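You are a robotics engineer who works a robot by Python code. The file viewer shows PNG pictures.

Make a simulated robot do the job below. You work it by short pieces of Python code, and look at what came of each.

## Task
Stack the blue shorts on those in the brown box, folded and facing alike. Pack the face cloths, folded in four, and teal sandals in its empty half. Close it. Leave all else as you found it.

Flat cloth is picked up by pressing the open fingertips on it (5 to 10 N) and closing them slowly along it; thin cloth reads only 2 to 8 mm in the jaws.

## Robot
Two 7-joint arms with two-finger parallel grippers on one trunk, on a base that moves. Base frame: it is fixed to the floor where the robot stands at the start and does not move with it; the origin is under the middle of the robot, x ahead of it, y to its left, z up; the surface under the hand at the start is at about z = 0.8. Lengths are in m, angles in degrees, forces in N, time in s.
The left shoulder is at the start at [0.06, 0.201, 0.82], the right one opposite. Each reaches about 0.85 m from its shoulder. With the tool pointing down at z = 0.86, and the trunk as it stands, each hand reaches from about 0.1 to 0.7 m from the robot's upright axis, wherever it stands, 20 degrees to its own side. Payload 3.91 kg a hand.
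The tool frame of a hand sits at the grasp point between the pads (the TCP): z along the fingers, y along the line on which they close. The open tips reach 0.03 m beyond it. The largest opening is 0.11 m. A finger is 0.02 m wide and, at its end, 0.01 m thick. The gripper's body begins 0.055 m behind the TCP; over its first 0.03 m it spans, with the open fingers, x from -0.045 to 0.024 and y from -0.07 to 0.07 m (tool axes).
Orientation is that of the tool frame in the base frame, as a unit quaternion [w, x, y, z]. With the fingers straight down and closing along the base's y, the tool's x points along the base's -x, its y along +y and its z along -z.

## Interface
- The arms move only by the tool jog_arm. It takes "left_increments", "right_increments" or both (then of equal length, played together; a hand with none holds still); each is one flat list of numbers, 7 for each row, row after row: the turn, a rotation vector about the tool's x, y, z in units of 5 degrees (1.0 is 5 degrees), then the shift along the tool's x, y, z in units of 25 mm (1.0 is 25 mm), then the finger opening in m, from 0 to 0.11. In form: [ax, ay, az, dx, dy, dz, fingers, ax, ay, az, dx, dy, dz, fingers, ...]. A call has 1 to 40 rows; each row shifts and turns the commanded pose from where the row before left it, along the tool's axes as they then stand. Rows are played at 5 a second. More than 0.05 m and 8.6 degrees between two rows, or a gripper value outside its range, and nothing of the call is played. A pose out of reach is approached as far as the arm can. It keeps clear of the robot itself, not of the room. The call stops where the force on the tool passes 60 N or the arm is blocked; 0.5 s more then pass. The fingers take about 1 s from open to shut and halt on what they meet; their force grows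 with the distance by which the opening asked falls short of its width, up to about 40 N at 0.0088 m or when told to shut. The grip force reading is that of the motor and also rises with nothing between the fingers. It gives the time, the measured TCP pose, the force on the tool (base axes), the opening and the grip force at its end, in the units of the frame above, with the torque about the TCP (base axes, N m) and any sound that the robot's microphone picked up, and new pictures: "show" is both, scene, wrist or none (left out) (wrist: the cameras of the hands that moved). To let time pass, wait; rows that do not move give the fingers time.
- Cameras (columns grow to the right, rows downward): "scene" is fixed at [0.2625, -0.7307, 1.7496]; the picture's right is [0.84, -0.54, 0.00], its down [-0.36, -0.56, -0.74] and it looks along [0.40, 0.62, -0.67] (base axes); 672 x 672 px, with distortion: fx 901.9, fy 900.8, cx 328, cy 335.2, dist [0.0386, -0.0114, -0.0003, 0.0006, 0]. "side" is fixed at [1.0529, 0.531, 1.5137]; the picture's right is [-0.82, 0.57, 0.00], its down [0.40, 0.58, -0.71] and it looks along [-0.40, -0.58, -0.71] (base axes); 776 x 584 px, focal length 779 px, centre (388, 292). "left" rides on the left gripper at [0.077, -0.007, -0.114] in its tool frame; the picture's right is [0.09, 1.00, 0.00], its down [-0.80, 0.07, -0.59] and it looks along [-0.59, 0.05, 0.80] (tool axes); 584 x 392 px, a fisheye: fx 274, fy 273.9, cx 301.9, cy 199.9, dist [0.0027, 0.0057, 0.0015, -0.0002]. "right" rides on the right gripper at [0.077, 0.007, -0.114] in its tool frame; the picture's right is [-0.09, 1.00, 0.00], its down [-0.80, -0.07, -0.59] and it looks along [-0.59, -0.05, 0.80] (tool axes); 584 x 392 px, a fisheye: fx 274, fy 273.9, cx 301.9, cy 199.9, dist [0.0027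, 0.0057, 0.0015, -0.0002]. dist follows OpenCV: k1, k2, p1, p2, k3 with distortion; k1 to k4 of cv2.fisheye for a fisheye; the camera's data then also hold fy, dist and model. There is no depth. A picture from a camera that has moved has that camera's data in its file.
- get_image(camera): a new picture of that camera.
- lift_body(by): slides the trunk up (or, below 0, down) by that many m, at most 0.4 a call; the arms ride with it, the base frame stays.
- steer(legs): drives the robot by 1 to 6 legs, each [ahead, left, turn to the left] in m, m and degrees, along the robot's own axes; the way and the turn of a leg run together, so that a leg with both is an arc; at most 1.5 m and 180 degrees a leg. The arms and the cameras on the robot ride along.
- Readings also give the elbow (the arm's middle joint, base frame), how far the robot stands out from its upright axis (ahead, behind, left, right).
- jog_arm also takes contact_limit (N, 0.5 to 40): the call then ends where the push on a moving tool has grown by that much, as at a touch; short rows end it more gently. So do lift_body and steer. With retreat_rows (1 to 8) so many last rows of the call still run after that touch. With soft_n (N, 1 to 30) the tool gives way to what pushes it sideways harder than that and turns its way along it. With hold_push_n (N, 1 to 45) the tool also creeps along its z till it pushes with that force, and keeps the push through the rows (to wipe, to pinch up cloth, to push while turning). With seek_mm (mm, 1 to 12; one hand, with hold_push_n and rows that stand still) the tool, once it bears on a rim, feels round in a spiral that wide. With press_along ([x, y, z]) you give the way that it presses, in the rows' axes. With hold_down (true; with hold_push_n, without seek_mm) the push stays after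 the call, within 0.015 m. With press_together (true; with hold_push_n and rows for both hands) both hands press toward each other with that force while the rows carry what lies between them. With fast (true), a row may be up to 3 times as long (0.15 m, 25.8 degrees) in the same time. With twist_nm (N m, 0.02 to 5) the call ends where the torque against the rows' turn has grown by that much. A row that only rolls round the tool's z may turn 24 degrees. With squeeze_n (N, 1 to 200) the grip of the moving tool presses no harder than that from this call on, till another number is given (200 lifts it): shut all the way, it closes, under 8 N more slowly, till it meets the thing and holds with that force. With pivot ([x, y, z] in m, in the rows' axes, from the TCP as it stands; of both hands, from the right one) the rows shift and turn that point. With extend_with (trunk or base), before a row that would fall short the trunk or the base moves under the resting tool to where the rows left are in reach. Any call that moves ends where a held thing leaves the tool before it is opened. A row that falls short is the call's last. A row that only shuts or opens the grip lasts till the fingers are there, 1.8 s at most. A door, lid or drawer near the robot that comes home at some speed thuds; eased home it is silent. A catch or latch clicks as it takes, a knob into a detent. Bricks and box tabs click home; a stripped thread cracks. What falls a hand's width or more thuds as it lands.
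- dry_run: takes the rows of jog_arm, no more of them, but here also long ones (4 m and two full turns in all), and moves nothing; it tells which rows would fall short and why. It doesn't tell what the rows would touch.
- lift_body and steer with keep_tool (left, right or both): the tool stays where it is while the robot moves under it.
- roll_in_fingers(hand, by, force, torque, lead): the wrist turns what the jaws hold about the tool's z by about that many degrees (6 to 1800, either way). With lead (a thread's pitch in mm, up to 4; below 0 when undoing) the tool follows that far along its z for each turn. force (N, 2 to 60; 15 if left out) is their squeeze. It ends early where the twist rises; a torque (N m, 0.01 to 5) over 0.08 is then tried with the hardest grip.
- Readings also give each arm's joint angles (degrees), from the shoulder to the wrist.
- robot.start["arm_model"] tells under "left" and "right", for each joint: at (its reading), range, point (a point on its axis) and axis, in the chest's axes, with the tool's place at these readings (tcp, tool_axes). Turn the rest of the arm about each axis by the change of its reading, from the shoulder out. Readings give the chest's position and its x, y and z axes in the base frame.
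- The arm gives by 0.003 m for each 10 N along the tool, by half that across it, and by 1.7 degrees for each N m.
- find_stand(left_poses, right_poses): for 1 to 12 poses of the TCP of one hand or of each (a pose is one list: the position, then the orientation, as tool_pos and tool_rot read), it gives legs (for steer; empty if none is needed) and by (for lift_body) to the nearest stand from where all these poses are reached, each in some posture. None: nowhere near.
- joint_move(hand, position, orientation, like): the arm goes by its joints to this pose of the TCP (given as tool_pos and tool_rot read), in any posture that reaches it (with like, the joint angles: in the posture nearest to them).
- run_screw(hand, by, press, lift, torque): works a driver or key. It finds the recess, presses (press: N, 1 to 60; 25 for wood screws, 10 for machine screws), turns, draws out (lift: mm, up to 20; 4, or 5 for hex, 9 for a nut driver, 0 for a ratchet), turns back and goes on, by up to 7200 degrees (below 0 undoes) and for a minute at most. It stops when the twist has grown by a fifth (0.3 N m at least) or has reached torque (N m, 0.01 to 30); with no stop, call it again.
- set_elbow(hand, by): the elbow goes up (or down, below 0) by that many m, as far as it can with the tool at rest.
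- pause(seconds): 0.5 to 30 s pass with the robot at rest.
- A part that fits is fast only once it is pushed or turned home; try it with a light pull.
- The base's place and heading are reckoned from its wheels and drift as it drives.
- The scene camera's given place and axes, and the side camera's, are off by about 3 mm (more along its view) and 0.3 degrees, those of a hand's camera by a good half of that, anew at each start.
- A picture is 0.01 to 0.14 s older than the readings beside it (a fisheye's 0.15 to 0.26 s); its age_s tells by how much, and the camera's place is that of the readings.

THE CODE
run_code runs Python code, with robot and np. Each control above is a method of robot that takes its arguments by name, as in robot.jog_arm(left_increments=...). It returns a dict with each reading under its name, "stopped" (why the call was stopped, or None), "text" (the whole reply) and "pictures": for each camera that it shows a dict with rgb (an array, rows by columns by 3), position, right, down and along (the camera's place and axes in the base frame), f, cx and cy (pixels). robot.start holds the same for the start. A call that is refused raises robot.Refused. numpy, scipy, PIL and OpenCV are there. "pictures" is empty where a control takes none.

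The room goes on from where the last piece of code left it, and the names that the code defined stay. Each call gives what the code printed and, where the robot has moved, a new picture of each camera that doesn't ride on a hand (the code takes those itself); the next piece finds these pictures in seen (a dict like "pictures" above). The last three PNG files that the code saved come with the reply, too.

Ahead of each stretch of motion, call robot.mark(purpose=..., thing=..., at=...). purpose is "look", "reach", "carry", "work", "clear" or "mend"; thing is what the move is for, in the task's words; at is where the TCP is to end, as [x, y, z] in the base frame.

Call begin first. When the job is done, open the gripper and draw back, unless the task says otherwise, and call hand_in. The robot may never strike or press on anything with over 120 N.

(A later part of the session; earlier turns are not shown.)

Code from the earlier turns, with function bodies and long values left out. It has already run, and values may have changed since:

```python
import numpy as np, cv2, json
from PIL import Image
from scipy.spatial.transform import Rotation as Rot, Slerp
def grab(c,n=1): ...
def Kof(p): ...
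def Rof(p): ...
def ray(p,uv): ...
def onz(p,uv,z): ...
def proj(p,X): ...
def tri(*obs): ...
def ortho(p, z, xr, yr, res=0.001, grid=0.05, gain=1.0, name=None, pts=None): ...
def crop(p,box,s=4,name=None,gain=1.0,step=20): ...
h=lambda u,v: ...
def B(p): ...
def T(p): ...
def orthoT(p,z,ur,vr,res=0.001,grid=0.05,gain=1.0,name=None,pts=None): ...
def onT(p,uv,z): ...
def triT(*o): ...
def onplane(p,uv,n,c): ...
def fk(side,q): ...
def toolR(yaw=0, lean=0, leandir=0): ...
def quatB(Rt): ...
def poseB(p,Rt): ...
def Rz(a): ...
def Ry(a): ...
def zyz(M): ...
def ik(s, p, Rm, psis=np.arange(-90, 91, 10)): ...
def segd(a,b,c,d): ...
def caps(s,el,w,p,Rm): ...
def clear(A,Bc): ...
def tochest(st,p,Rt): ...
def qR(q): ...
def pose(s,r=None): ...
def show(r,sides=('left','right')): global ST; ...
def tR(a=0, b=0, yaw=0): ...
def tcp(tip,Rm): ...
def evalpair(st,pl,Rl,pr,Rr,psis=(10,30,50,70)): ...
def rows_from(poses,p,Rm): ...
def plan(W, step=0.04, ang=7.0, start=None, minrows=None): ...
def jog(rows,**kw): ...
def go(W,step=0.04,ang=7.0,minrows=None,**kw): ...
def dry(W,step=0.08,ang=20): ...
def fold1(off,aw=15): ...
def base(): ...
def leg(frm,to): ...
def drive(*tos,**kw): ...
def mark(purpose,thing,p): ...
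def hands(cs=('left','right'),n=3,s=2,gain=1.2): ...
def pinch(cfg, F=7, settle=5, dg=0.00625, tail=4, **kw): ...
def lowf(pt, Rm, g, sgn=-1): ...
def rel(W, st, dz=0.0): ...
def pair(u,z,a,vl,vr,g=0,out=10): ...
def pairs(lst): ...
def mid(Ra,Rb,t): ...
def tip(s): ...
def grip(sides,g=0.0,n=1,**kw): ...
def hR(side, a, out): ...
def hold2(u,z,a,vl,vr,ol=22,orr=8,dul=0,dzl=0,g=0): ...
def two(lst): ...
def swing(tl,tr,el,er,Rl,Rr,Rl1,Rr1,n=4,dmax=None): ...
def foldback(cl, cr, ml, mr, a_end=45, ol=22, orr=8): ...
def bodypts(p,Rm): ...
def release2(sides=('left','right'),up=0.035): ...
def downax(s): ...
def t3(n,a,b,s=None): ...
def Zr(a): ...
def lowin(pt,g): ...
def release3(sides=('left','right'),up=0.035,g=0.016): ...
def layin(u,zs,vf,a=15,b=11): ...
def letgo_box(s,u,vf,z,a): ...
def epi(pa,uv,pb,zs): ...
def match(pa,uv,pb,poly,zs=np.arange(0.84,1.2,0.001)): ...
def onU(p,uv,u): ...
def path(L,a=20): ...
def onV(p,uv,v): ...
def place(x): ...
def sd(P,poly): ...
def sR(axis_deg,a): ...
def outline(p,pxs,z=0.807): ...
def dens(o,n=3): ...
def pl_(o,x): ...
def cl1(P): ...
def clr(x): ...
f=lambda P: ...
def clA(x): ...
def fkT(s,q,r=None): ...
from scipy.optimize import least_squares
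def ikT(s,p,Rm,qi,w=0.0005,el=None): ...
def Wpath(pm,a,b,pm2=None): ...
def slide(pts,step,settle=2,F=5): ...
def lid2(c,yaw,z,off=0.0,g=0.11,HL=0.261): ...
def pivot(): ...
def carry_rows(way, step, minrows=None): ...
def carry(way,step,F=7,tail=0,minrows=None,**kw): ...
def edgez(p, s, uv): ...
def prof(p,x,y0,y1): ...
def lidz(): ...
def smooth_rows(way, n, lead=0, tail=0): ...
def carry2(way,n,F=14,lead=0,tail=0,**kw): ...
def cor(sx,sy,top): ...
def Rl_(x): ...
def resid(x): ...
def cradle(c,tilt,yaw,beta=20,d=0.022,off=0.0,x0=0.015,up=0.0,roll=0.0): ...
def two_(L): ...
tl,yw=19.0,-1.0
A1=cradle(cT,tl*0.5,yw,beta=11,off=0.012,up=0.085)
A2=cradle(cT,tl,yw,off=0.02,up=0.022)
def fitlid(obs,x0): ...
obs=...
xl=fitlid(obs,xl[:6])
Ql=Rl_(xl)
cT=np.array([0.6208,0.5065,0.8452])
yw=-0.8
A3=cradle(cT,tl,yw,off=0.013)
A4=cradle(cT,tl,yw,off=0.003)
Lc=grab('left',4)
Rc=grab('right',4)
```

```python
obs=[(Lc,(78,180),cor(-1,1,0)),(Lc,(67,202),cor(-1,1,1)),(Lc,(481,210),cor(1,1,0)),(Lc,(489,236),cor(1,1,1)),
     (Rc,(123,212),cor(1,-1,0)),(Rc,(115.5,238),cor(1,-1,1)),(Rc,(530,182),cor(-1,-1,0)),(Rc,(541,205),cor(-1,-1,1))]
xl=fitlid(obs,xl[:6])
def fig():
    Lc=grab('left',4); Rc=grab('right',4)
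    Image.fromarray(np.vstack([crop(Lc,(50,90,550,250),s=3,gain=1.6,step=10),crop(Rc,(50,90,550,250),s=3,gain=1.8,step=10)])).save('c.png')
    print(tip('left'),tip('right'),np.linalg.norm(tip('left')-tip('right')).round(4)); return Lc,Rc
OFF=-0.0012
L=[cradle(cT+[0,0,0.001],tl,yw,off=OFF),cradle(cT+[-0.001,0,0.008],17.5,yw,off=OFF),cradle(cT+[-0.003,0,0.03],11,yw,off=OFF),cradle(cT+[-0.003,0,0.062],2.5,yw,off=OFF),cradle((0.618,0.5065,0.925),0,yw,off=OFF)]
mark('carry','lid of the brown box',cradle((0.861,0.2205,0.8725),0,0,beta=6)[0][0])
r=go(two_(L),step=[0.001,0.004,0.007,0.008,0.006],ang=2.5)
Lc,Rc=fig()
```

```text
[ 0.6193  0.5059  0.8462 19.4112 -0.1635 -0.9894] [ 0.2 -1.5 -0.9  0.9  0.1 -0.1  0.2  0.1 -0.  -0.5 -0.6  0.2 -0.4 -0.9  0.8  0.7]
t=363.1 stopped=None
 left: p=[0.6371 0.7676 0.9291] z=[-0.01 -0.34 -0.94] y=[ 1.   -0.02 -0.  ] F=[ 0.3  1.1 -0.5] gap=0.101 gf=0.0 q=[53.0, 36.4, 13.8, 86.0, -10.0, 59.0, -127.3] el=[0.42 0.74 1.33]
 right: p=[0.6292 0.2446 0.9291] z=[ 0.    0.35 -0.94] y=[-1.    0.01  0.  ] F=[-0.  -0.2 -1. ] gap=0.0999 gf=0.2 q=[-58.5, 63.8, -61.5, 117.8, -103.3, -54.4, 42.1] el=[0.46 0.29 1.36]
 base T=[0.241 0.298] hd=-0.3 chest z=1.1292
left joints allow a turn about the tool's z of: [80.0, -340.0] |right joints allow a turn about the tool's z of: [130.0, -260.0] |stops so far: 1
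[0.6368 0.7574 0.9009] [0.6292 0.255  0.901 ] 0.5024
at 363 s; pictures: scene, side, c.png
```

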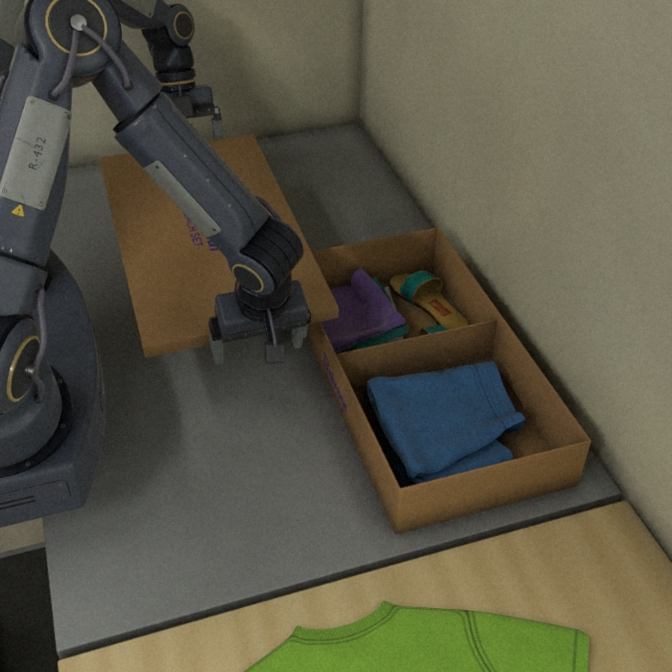

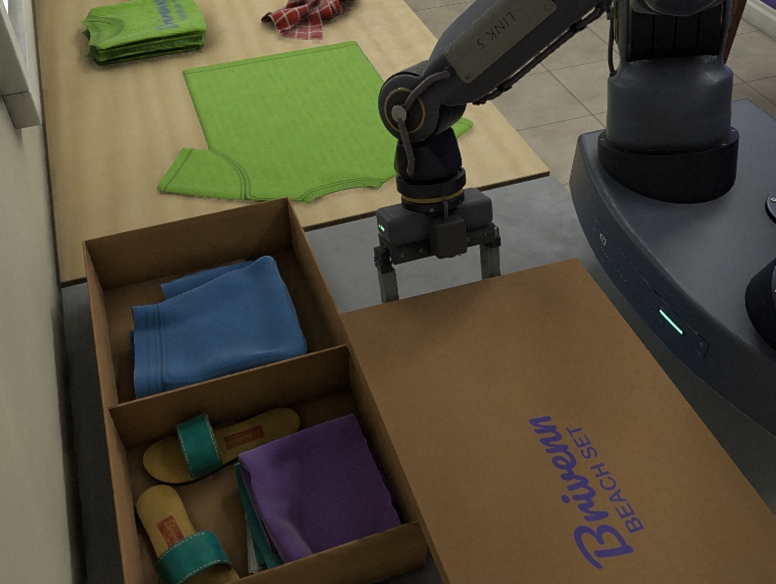

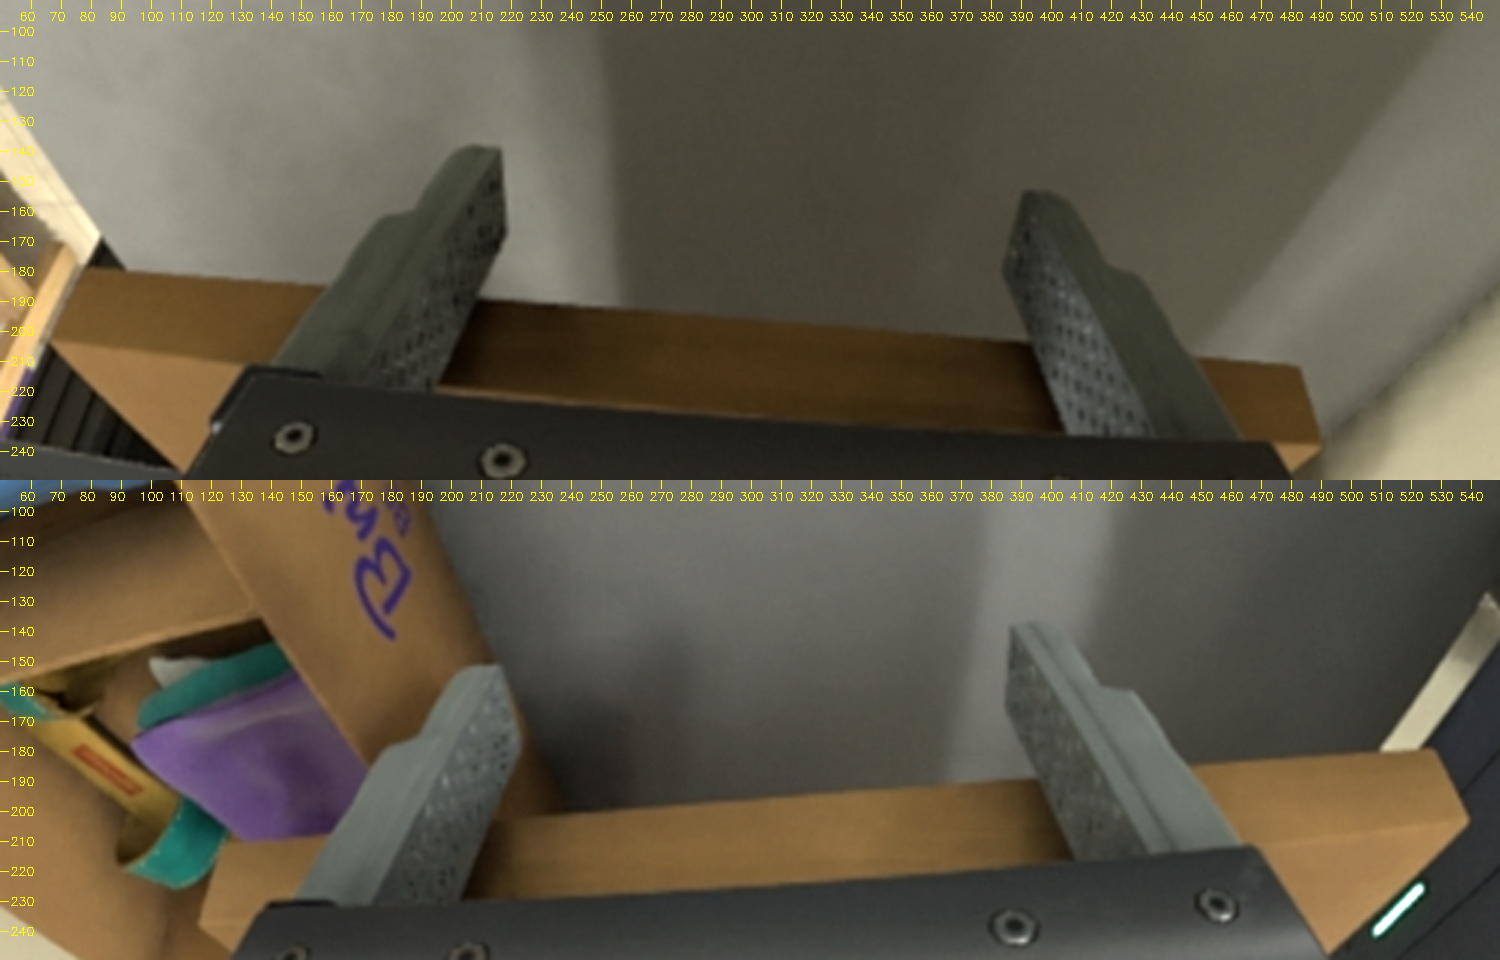

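```python
c1=np.array([0.618,0.5065,0.925]); cB=np.array([0.861,0.2205,0.929]); OFF=-0.0012
def along(t): 
    c=c1+(cB-c1)*t; c[2]=0.925+0.004*min(1,t*8); return cradle(c,0,yw*(1-t)+0.15*t,off=OFF)
r=go(two_([along(0.015),along(0.31),along(0.33)]),step=[0.005,0.011,0.006],ang=2.5)
Lc,Rc=fig()
```

```text
t=366.2 stopped=None
 left: p=[0.7161 0.6736 0.9334] z=[ 0.   -0.34 -0.94] y=[ 1.   -0.01  0.01] F=[ 0.1  3.1 -0.5] gap=0.101 gf=0.1 q=[38.7, 40.3, 14.2, 85.3, -11.1, 55.4, -111.8] el=[0.47 0.72 1.32]
 right: p=[0.7114 0.1502 0.9327] z=[ 0.01  0.34 -0.94] y=[-1.    0.01 -0.  ] F=[ 0.  -2.5 -1.2] gap=0.0999 gf=0.1 q=[-40.8, 65.1, -66.0, 102.2, -111.7, -63.0, 39.3] el=[0.53 0.23 1.33]
 base T=[0.241 0.298] hd=-0.3 chest z=1.1295
left joints allow a turn about the tool's z of: [90.0, -330.0] |right joints allow a turn about the tool's z of: [130.0, -240.0] |stops so far: 1
[0.7162 0.6633 0.9052] [0.7116 0.1604 0.9045] 0.5029
at 366 s; pictures: scene, side, c.png
```

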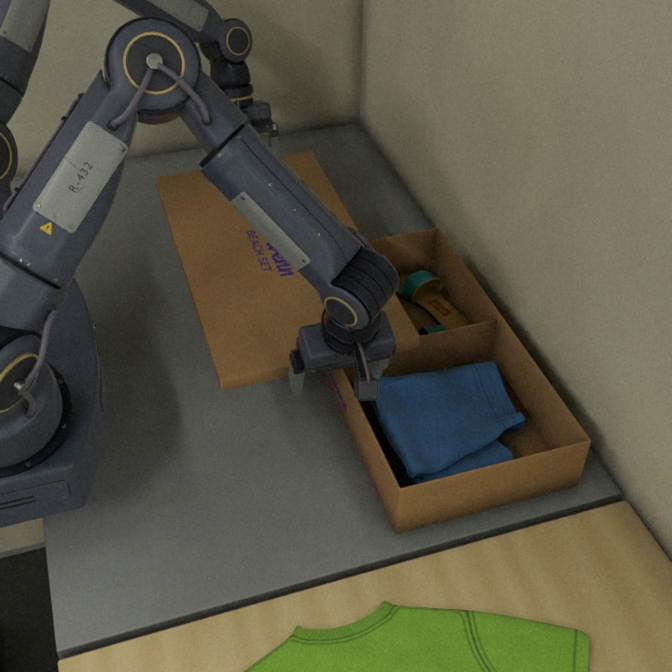

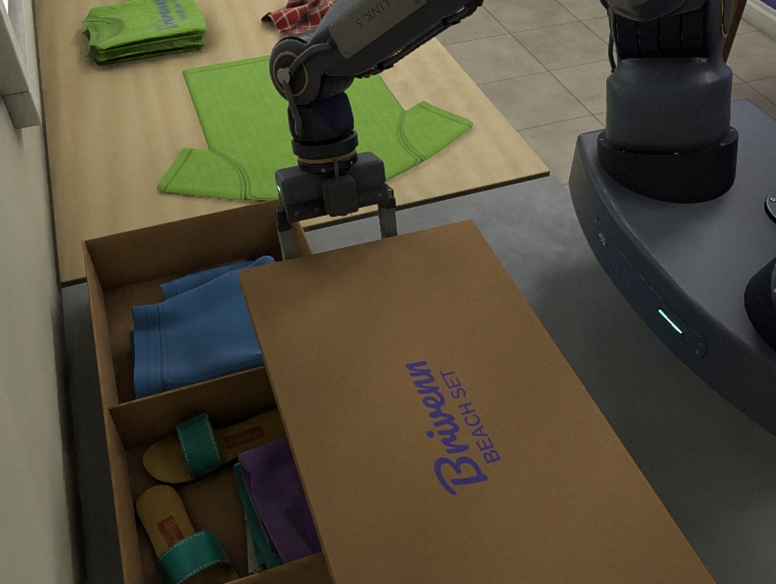

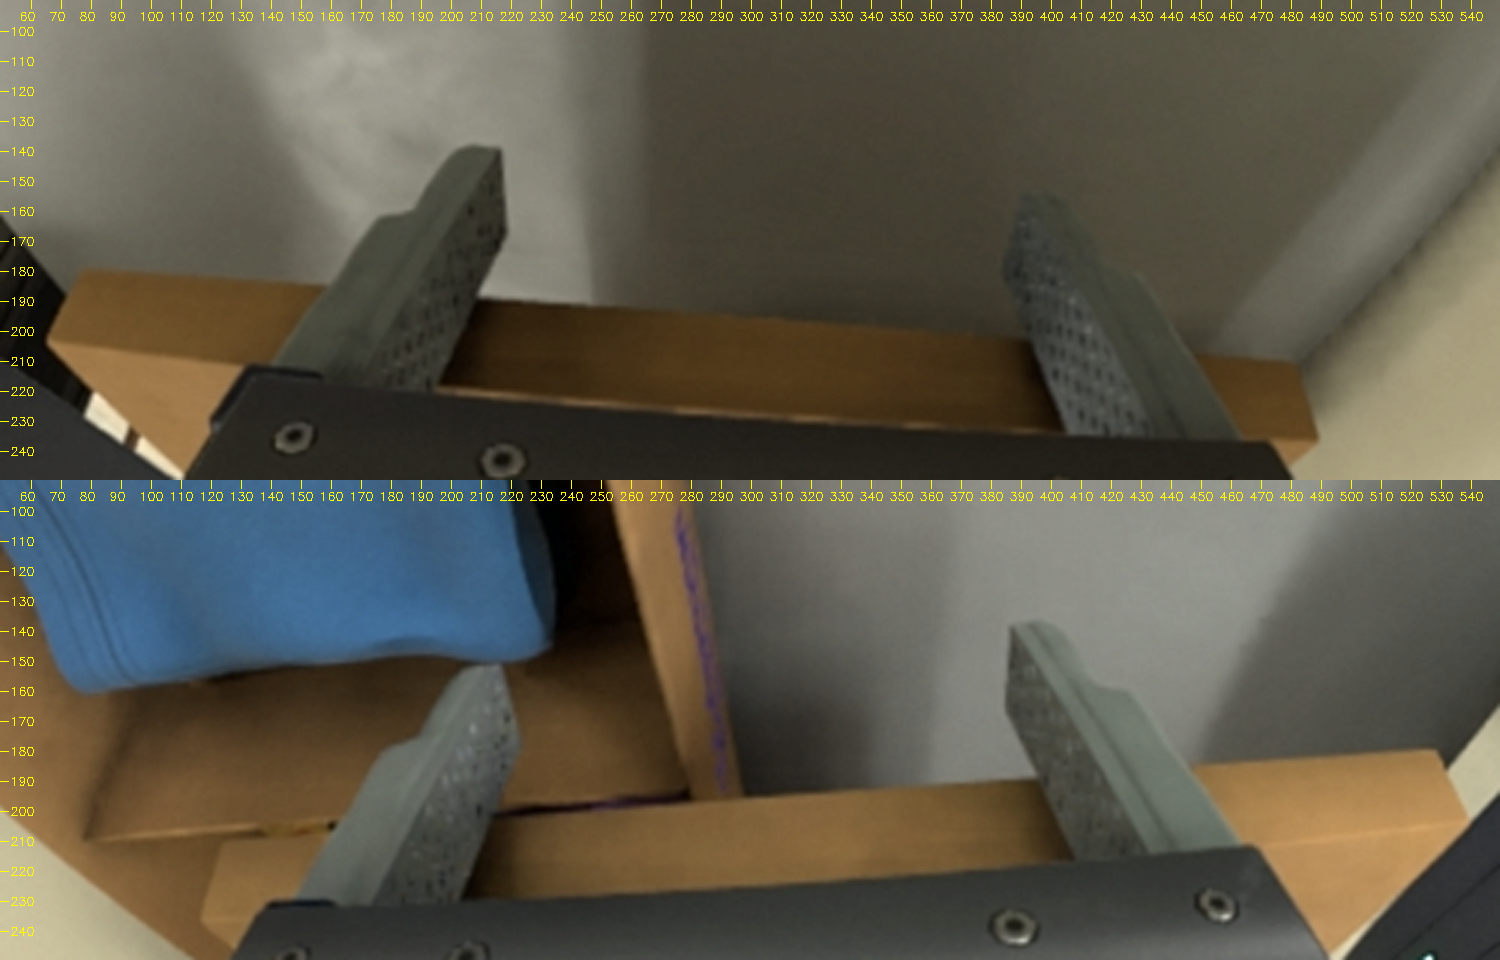

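```python
cB=np.array([0.8625,0.221,0.929]); OFF=-0.0006
r=go(two_([along(0.345),along(0.98),along(1.0)]),step=[0.005,0.013,0.006],ang=2.5)
Lc=grab('left',5); Rc=grab('right',5)
Image.fromarray(np.vstack([crop(Lc,(50,50,550,250),s=3,gain=1.6,step=10),crop(Rc,(50,50,550,250),s=3,gain=1.6,step=10)])).save('c.png')
print(tip('left'),tip('right'),np.linalg.norm(tip('left')-tip('right')).round(4))
```

```text
t=370.9 stopped=None
 left: p=[0.8769 0.482  0.9326] z=[-0.01 -0.34 -0.94] y=[ 1.    0.   -0.01] F=[-0.2  2.8 -0.5] gap=0.101 gf=0.3 q=[11.0, 62.4, 12.9, 55.4, -13.1, 63.4, -88.6] el=[0.6  0.6  1.26]
 right: p=[ 0.8782 -0.0416  0.9324] z=[-0.01  0.34 -0.94] y=[-1.   -0.01  0.01] F=[ 0.4 -2.6 -1. ] gap=0.0999 gf=0.3 q=[1.5, 75.4, -65.4, 38.8, -118.6, -87.0, 53.2] el=[0.63 0.06 1.21]
 base T=[0.241 0.298] hd=-0.3 chest z=1.1295
left joints allow a turn about the tool's z of: [90.0, -290.0] |right joints allow a turn about the tool's z of: [120.0, -230.0] |stops so far: 1
[0.8768 0.4718 0.9044] [ 0.8779 -0.0314  0.9042] 0.5032
at 371 s; pictures: scene, side, c.png
```

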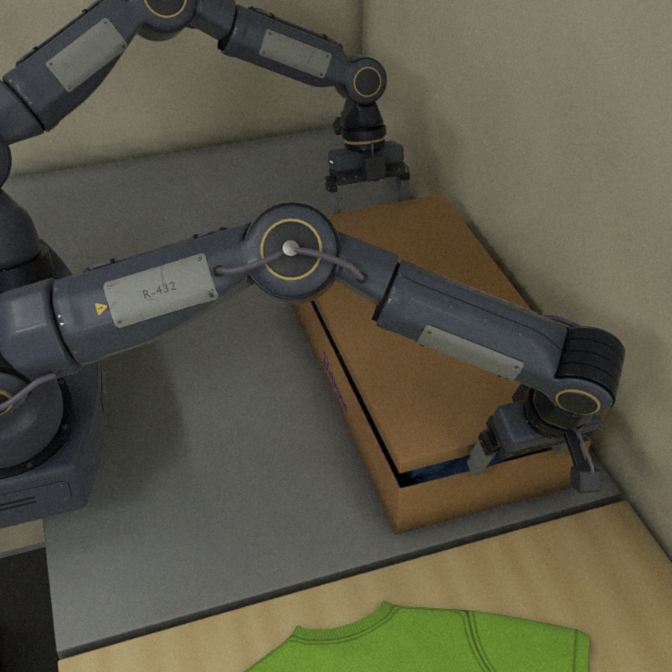

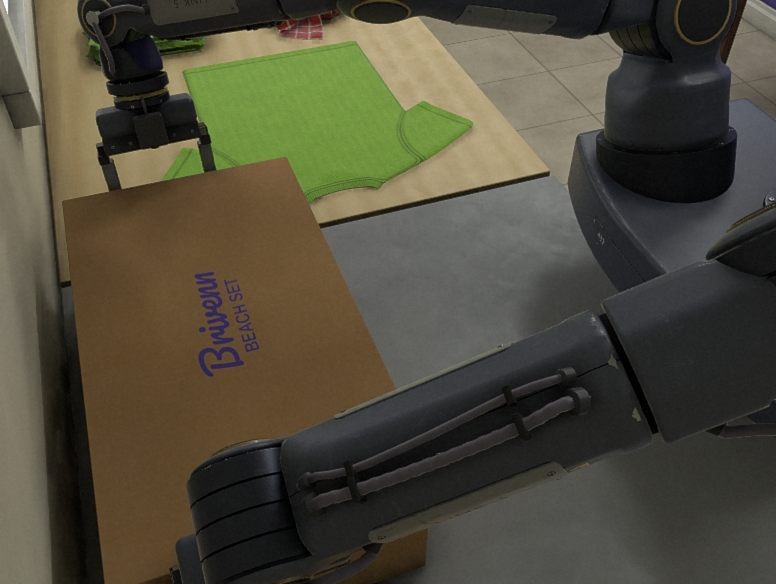

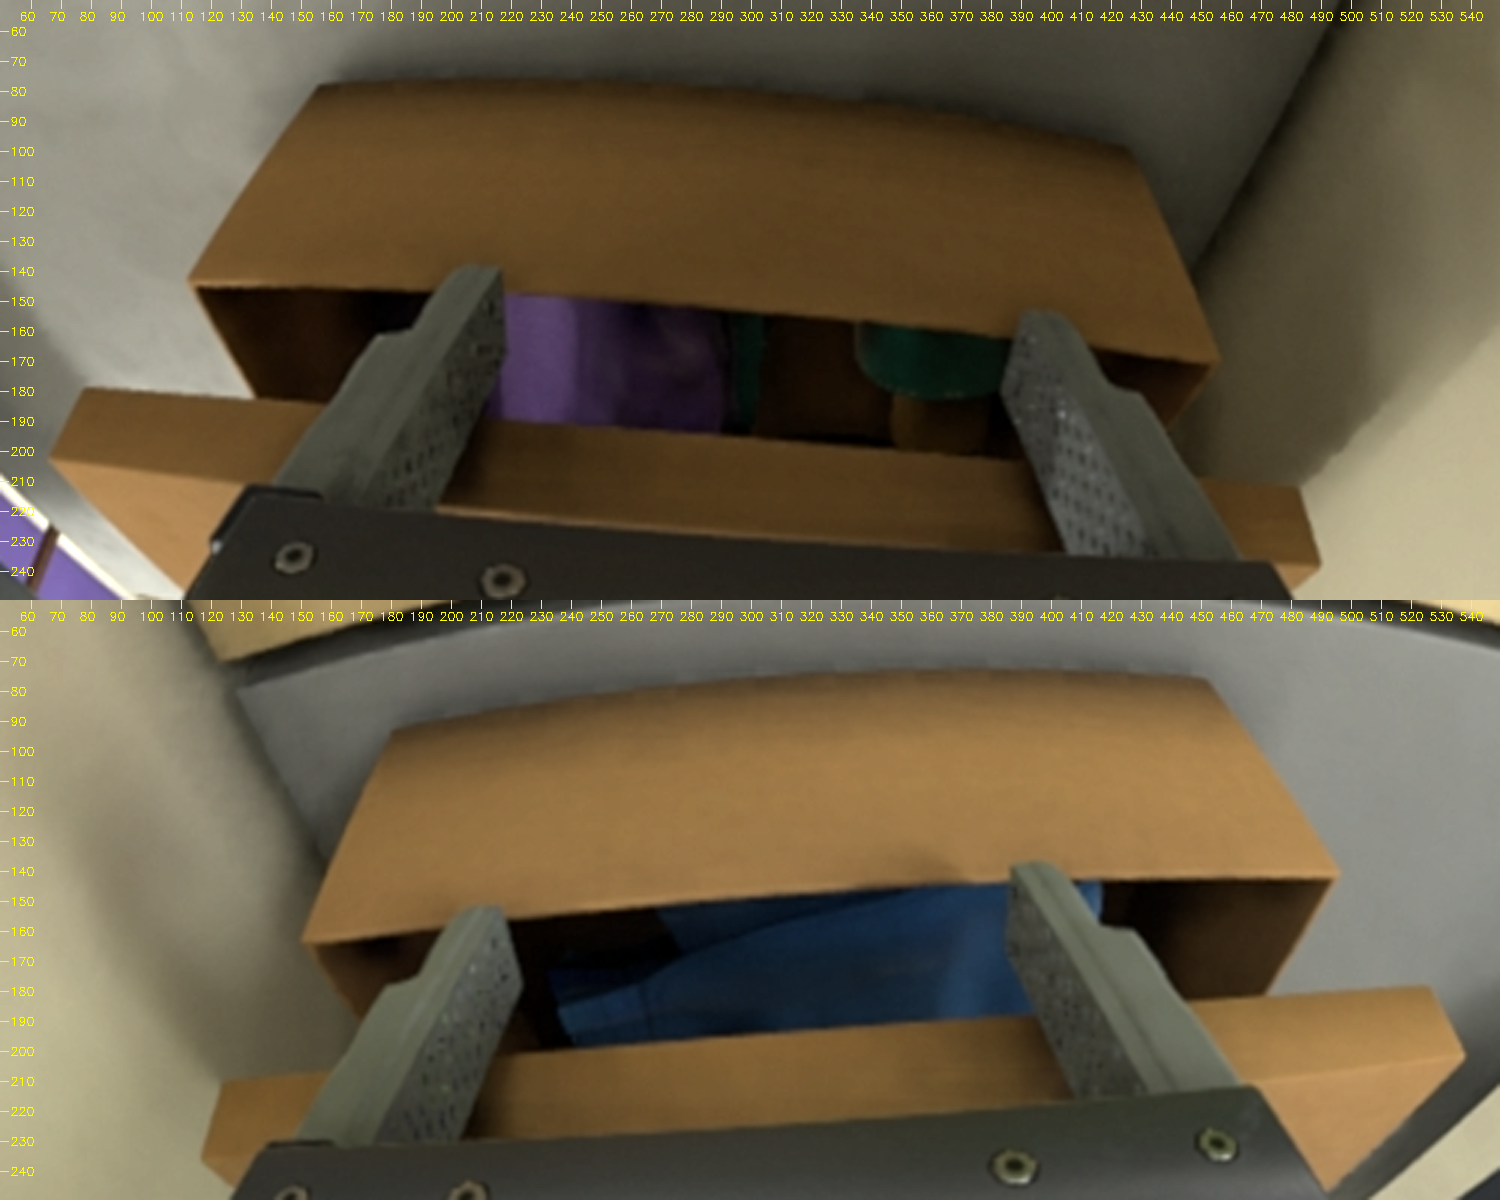

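```python
LH_,RH_=Lc,Rc
cl_=[(156,77),(112,143),(426,98),(456,169),(77,179),(66,202),(483,211),(490,237)]
cr_=[(180,93),(151,163),(452,76),(496,141),(123,210),(117,236),(526,178),(538,201)]
def mont(p,cs,gain=2.0,h=12,s=14):
    ims=[crop(p,(x-h,y-h,x+h,y+h),s=s,gain=gain,step=4) for x,y in cs]
    return np.vstack([np.hstack(ims[:4]),np.hstack(ims[4:])])
Image.fromarray(mont(Lc,cl_,1.9)).save('ml.png'); Image.fromarray(mont(Rc,cr_,1.5)).save('mr.png')
```

```text
at 371 s; pictures: ml.png, mr.png
```

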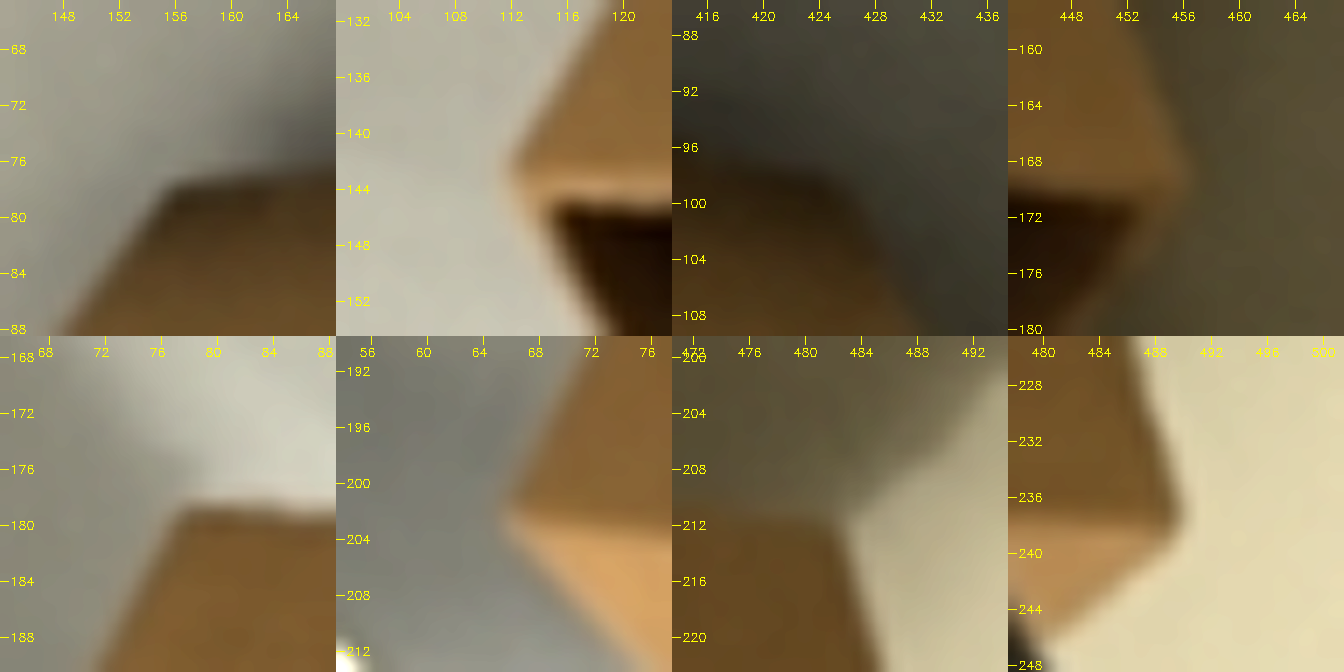

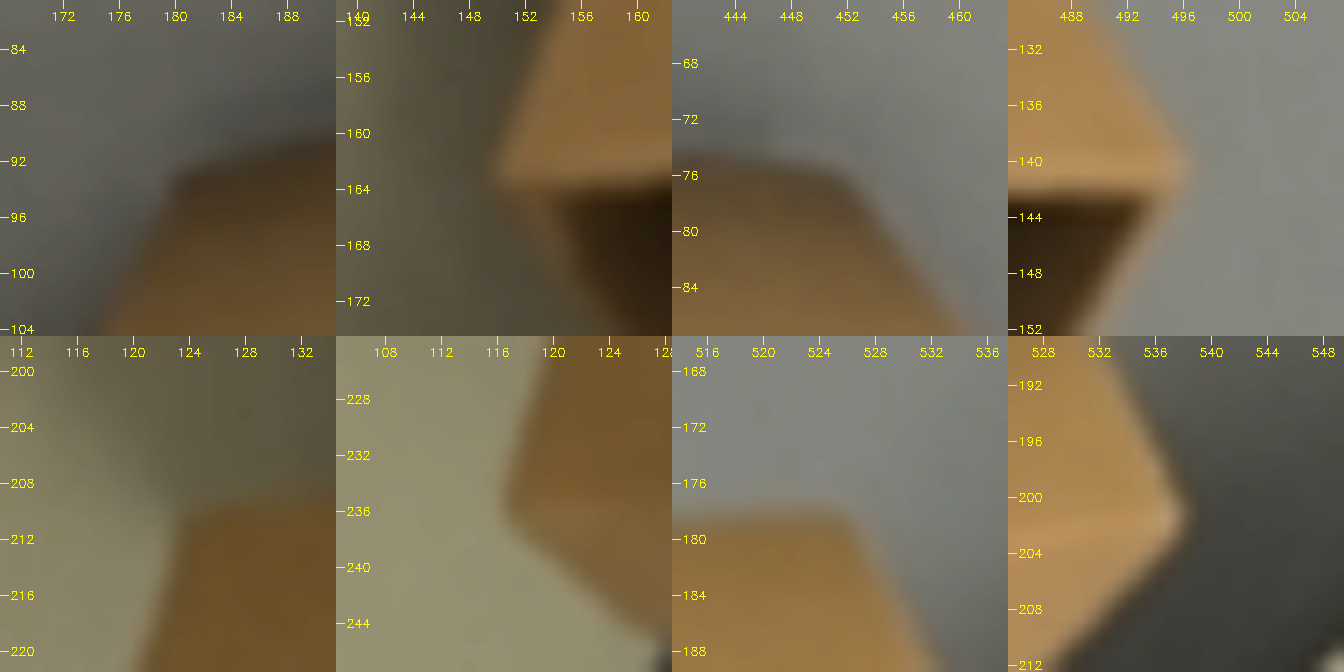

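```python
def joint(ob,x0=None,verbose=True):
    # x: box u,v,yaw,W,L,H | lid u,v,z,tilt,roll,yaw | gap,LH | cam corrections 2x6
    def cam(p,d):
        q=dict(p); Rm=Rot.from_rotvec(np.radians(d[3:])).as_matrix(); q['position']=np.array(p['position'])+d[:3]
        for k in ('right','down','along'): q[k]=Rm@np.array(p[k])
        return q
    def resid(x):
        cs={'L':cam(Lc,x[14:20]),'R':cam(Rc,x[20:26])}; e=[]; Qb=Zr(x[2]); Q=Rl_(x[6:12])
        for c,kind,sx,top,uv in ob:
            sy=1 if c=='L' else -1
            if kind=='box': P=np.array([x[0],x[1],0.80])+Qb@np.array([sx*x[3]/2,sy*x[4]/2,x[5]*top])
            else: P=x[6:9]+Q@np.array([sx*(x[3]+x[12])/2,sy*(x[4]+x[12])/2,x[13]*top])
            e+=list((proj(cs[c],B(P))[0]-uv)/0.4)
        for k in (14,20): e+=list(x[k:k+3]/0.0018)+list(x[k+3:k+6]/0.2)
        e+=[(x[5]-0.089)/0.001,(x[4]+x[12]-0.501)/0.001,(x[13]-0.0195)/0.001]
        return np.array(e)
    if x0 is None: x0=np.r_[0.861,0.221,0,0.26,0.49,0.089,0.861,0.221,0.928,0,0,0,0.01,0.0195,np.zeros(12)]
    o=least_squares(resid,x0,x_scale=np.r_[.01,.01,1,.01,.01,.01,.01,.01,.01,1,1,1,.01,.01,[.01]*3,[1]*3,[.01]*3,[1]*3]); x=o.x
    C=np.linalg.inv(o.jac.T@o.jac); g=lambda i,j:np.sqrt(C[i,i]+C[j,j]-2*C[i,j])
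    print('box',x[:6].round(4),'\nlid',x[6:12].round(4),'oversize',x[12].round(4),'H',x[13].round(4)); print('cams',x[14:].round(4)); print('rms px',(np.sqrt(np.mean(o.fun[:2*len(ob)]**2))*0.4).round(2))
    print('lid-box du,dv,dyaw',(x[6]-x[0]).round(4),(x[7]-x[1]).round(4),(x[11]-x[2]).round(2),'+-',g(0,6).round(4),g(1,7).round(4),g(2,11).round(2))
    return x
ob=[('L','box',-1,0,(155.6,77.7)),('L','box',-1,1,(111.6,142.5)),('L','box',1,0,(425.8,98.3)),('L','box',1,1,(456.6,168.7)),
    ('L','lid',-1,0,(77.3,178.5)),('L','lid',-1,1,(65,202)),('L','lid',1,0,(482.3,211.6)),('L','lid',1,1,(490.2,238)),
    ('R','box',1,0,(180,92.8)),('R','box',1,1,(149.6,162.3)),('R','box',-1,0,(451.8,75.7)),('R','box',-1,1,(496.8,140)),
    ('R','lid',1,0,(123.2,210)),('R','lid',1,1,(116.2,236)),('R','lid',-1,0,(526.3,177.7)),('R','lid',-1,1,(538.3,201.3))]
xj=joint(ob)
print('wall',onT(Lc,(114.6,145),0.889)-onT(Lc,(111.6,142.5),0.889),onT(Rc,(493.7,142.4),0.889)-onT(Rc,(496.8,140),0.889))
print(pose('left'),pose('right'))
```

```text
box [ 0.8615  0.2184 -0.1452  0.2591  0.491   0.0888] 
lid [0.8609 0.2202 0.9295 0.6049 0.0175 0.2105] oversize 0.0102 H 0.0191
cams [-0.0004 -0.0005 -0.0002  0.0607  0.0152 -0.1165  0.0004  0.0005  0.0013 -0.0364 -0.1018  0.0725]
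rms px 0.17
lid-box du,dv,dyaw -0.0006 0.0019 0.36 +- 0.0003 0.0003 0.06
wall [ 0.0016 -0.0027  0.    ] [0.0017 0.0026 0.    ]
(array([0.8769, 0.482 , 0.9326]), array([[-0.0024,  1.    , -0.0055],
       [ 0.9407,  0.0004, -0.3392],
       [-0.3392, -0.006 , -0.9407]])) (array([ 0.8782, -0.0416,  0.9324]), array([[ 0.0055, -0.9999, -0.0097],
       [-0.9403, -0.0084,  0.3402],
       [-0.3403,  0.0072, -0.9403]]))
at 371 s; pictures: none, as the robot has not moved
```

```python
cH=np.array([0.8630,0.2184,0.9293]); yH=-0.235
def cr(z,beta,off,c=None,y=None): 
    c=cH if c is None else c
    return cradle((c[0],c[1],z),0,yH if y is None else y,beta=beta,d=0.023,off=off+0.0001)
L=[cr(0.928,17,-0.0005),cr(0.924,11,-0.0007),cr(0.918,6,-0.0007)]
r=dry(two_(L+[cr(0.871,6,-0.0007),cr(0.871,6,0.015),cr(0.97,6,0.02)]))
r=go(two_(L),step=0.004,ang=2.0)
Lc=grab('left',5); Rc=grab('right',5)
Image.fromarray(np.vstack([crop(Lc,(50,50,550,250),s=3,gain=1.6,step=10),crop(Rc,(50,50,550,250),s=3,gain=1.6,step=10)])).save('c.png')
print(tip('left'),tip('right'),np.linalg.norm(tip('left')-tip('right')).round(4))
def predict(x,lidc):
    out={}
    for c,p,sy in (('L',Lc,1),('R',Rc,-1)):
        o=[]
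        for sx in ((-1,1) if c=='L' else (1,-1)):
            for top in (0,1): o.append(proj(p,B(np.array([x[0],x[1],0.80])+Zr(x[2])@np.array([sx*x[3]/2,sy*x[4]/2,x[5]*top])))[0])
        for sx in ((-1,1) if c=='L' else (1,-1)):
            for top in (0,1): o.append(proj(p,B(np.array(lidc)+Zr(x[2])@np.array([sx*(x[3]+x[12])/2,sy*(x[4]+x[12])/2,x[13]*top])))[0])
        out[c]=[tuple(int(round(v)) for v in q) for q in o]
    return out
pp=predict(xj,(xj[0],xj[1],0.918)); print(pp)
Image.fromarray(mont(Lc,pp['L'],1.9)).save('ml.png'); Image.fromarray(mont(Rc,pp['R'],1.5)).save('mr.png')
```

```text
4 rows: every row is in reach
t=373.0 stopped=None
 left: p=[0.8794 0.4791 0.9238] z=[-0.   -0.11 -0.99] y=[ 1. -0. -0.] F=[ 0.3  4.3 -0.5] gap=0.101 gf=0.2 q=[2.8, 63.3, 5.2, 55.7, -20.9, 62.5, -80.5] el=[0.6  0.56 1.27]
 right: p=[ 0.8766 -0.043   0.9242] z=[ 0.01  0.11 -0.99] y=[-1.    0.01 -0.01] F=[-0.3 -4.8 -1.5] gap=0.0999 gf=0.0 q=[-7.3, 76.7, -71.7, 47.8, -123.0, -77.0, 54.1] el=[0.63 0.11 1.22]
 base T=[0.241 0.298] hd=-0.3 chest z=1.1295
left joints allow a turn about the tool's z of: [100.0, -280.0] |right joints allow a turn about the tool's z of: [120.0, -240.0] |stops so far: 1
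[0.8794 0.4759 0.894 ] [ 0.8768 -0.0399  0.8944] 0.5158
{'L': [(153, 109), (104, 161), (417, 127), (455, 185), (75, 180), (60, 199), (480, 208), (492, 230)], 'R': [(188, 128), (151, 186), (452, 110), (500, 162), (126, 210), (114, 231), (529, 181), (544, 201)]}
at 373 s; pictures: scene, side, c.png, ml.png, mr.png
```

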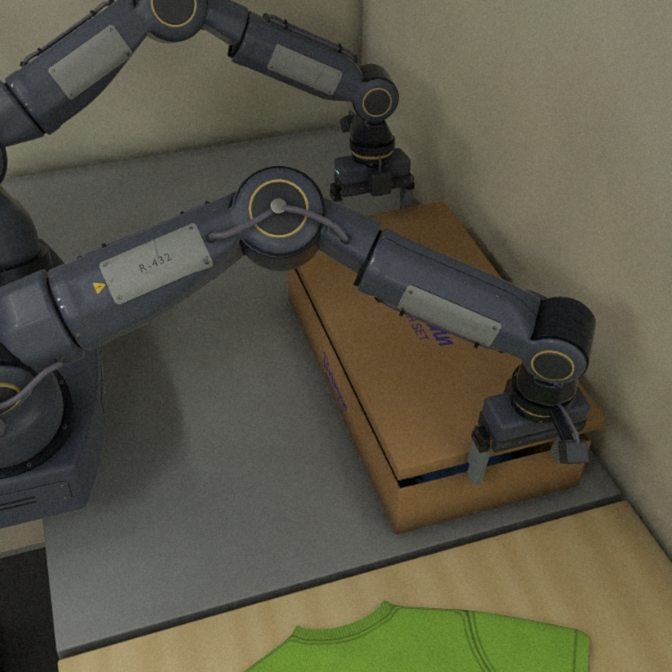

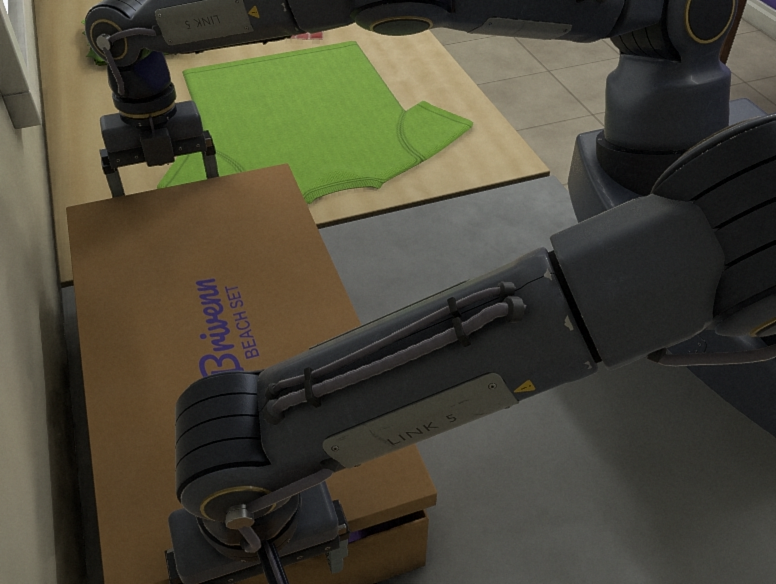

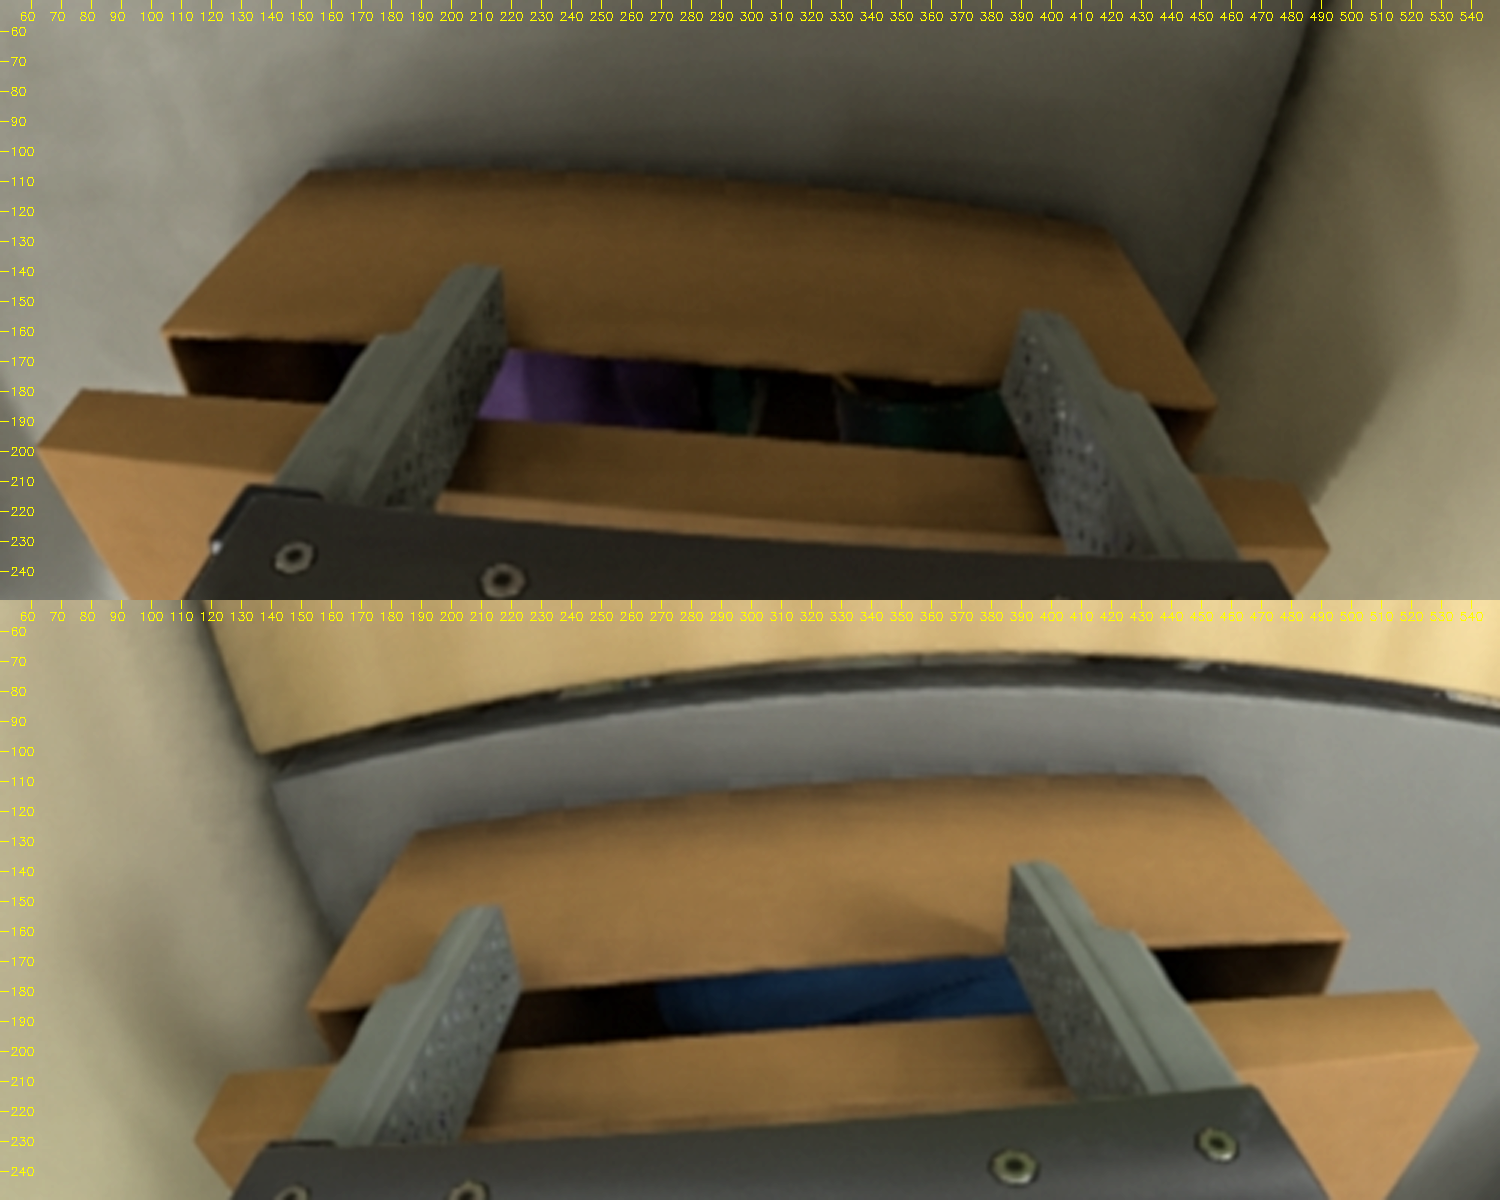

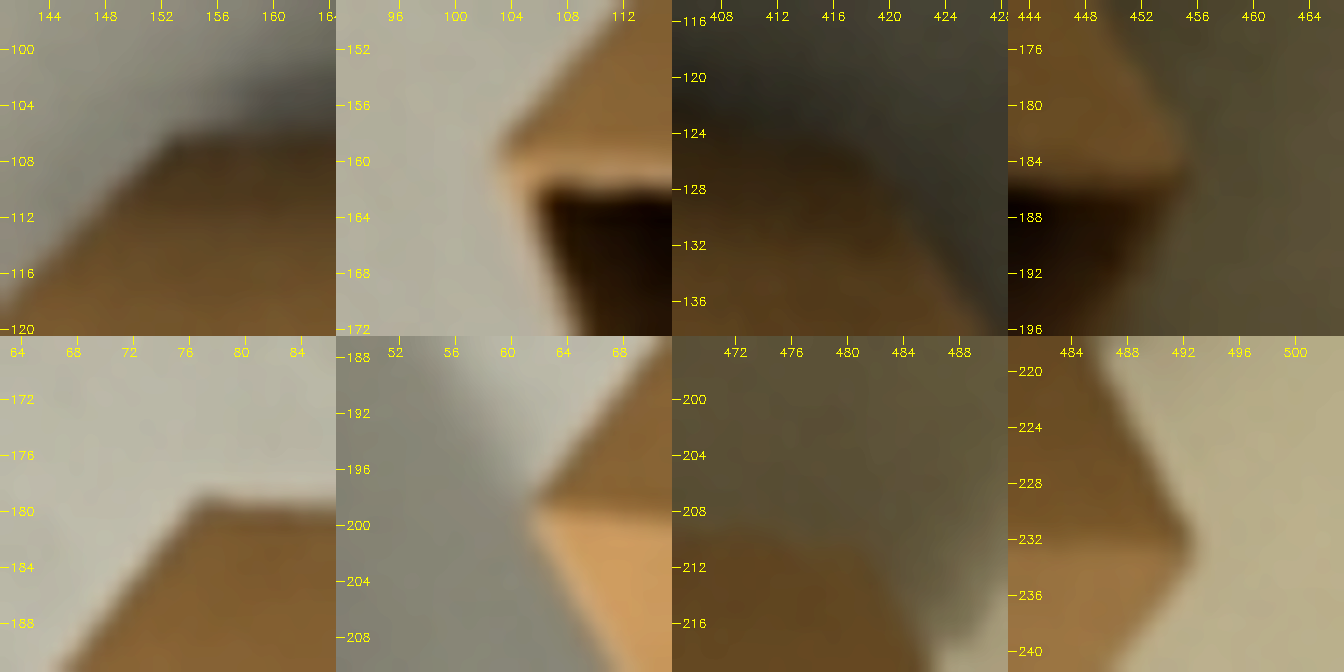

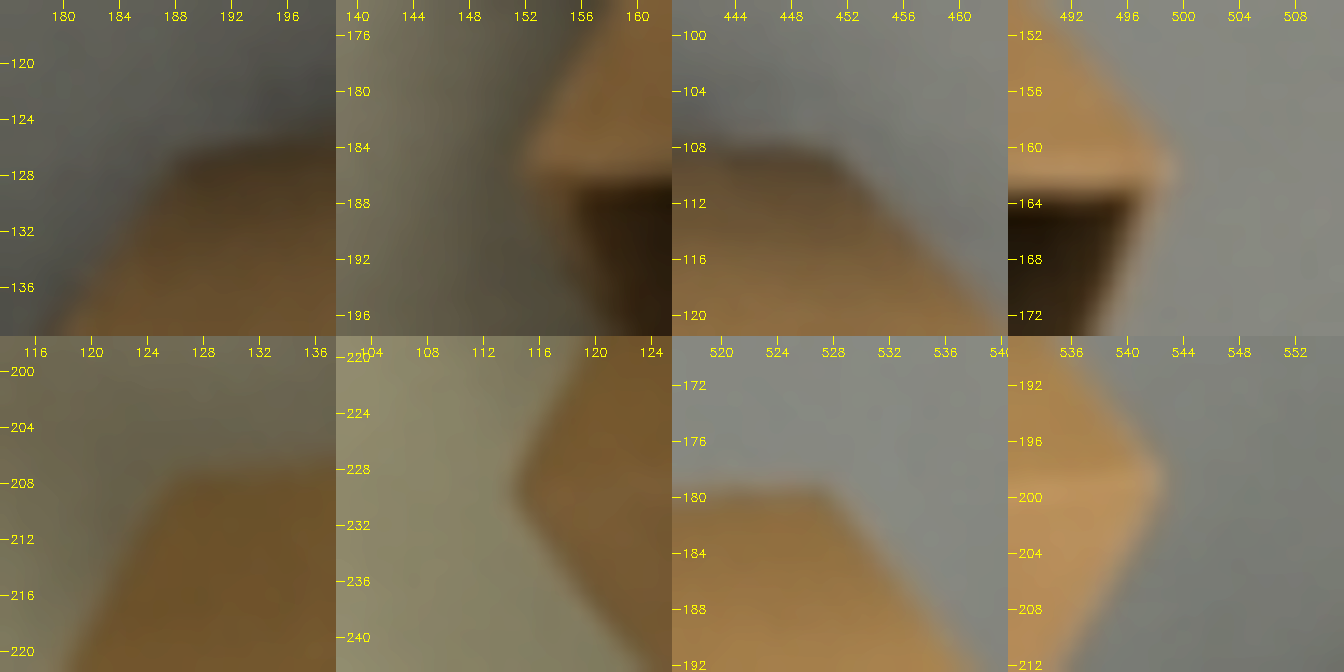

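```python
ob=[('L','box',-1,0,(152.8,106.2)),('L','box',-1,1,(102.6,159.2)),('L','box',1,0,(417.5,125)),('L','box',1,1,(455.6,183.8)),
    ('L','lid',-1,0,(76.8,178.7)),('L','lid',-1,1,(61,198.5)),('L','lid',1,0,(480.8,210.8)),('L','lid',1,1,(493.2,232.4)),
    ('R','box',1,0,(187.8,126.4)),('R','box',1,1,(151.4,185)),('R','box',-1,0,(451,108.3)),('R','box',-1,1,(499.7,160.8)),
    ('R','lid',1,0,(125.6,207.8)),('R','lid',1,1,(113.9,229.5)),('R','lid',-1,0,(527.8,179)),('R','lid',-1,1,(542.8,198.2))]
xk=joint(ob)
```

```text
box [ 0.8613  0.2192 -0.2805  0.2577  0.4919  0.0895] 
lid [ 0.8616  0.218   0.9187  0.38    0.0068 -0.4759] oversize 0.0094 H 0.0191
cams [-0.0002 -0.0009 -0.0006 -0.0878 -0.036  -0.007   0.0002  0.0009  0.0008  0.169   0.0797  0.0186]
rms px 0.18
lid-box du,dv,dyaw 0.0003 -0.0011 -0.2 +- 0.0003 0.0002 0.05
at 373 s; pictures: none, as the robot has not moved
```

```python
mt=(tip('left')+tip('right'))/2; d_=tip('left')-tip('right')
cH=np.array([mt[0]-0.015-0.0003,mt[1]+0.0009]); yH=-np.degrees(np.arctan2(d_[0],d_[1]))+0.15; print(cH,yH)
mark('carry','lid of the brown box',cr(0.8725,6,0)[0][0])
def fz(r): return T(r['left_ft_force'])[2],T(r['right_ft_force'])[2]
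r=go(two_([cr(0.915,6,-0.0004),cr(0.908,6,-0.0004)]),step=[0.002,0.003])
if max(fz(r))<1.5:
    r=go(two_([cr(0.884,6,-0.0001)]),step=0.004)
Lc=grab('left',3); Rc=grab('right',3)
Image.fromarray(np.vstack([crop(Lc,(50,90,550,250),s=3,gain=1.6,step=10),crop(Rc,(50,90,550,250),s=3,gain=1.6,step=10)])).save('c.png')
```

```text
[0.8628 0.2189] -0.13892712234461577
t=374.4 stopped=None
 left: p=[0.8787 0.4802 0.9145] z=[-0.   -0.11 -0.99] y=[ 1.  0. -0.] F=[ 0.5  6.  -0.6] gap=0.101 gf=0.0 q=[3.1, 64.1, 5.0, 55.8, -21.1, 61.6, -80.4] el=[0.61 0.56 1.26]
 right: p=[ 0.8778 -0.0419  0.9142] z=[ 0.    0.11 -0.99] y=[-1.  0. -0.] F=[-0.2 -5.9 -1. ] gap=0.0999 gf=0.5 q=[-6.7, 77.9, -71.4, 46.9, -122.9, -76.6, 54.4] el=[0.63 0.11 1.21]
 base T=[0.241 0.298] hd=-0.3 chest z=1.1295
left joints allow a turn about the tool's z of: [100.0, -280.0] |right joints allow a turn about the tool's z of: [120.0, -240.0] |stops so far: 1
t=376.3 stopped=None
 left: p=[0.8782 0.4805 0.8886] z=[-0.   -0.1  -0.99] y=[ 1. -0. -0.] F=[ 0.4  7.1 -1.1] gap=0.101 gf=0.6 q=[3.8, 66.5, 4.6, 55.7, -21.5, 59.1, -80.5] el=[0.61 0.56 1.25]
 right: p=[ 0.8763 -0.0414  0.8899] z=[ 0.    0.1  -0.99] y=[-1.  0. -0.] F=[ 0.1 -6.7 -0.9] gap=0.0999 gf=0.2 q=[-5.9, 79.8, -70.6, 47.3, -122.0, -74.3, 53.9] el=[0.63 0.11 1.2 ]
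 base T=[0.241 0.298] hd=-0.3 chest z=1.1295
left joints allow a turn about the tool's z of: [100.0, -280.0] |right joints allow a turn about the tool's z of: [120.0, -240.0] |stops so far: 1
at 376 s; pictures: scene, side, c.png
```

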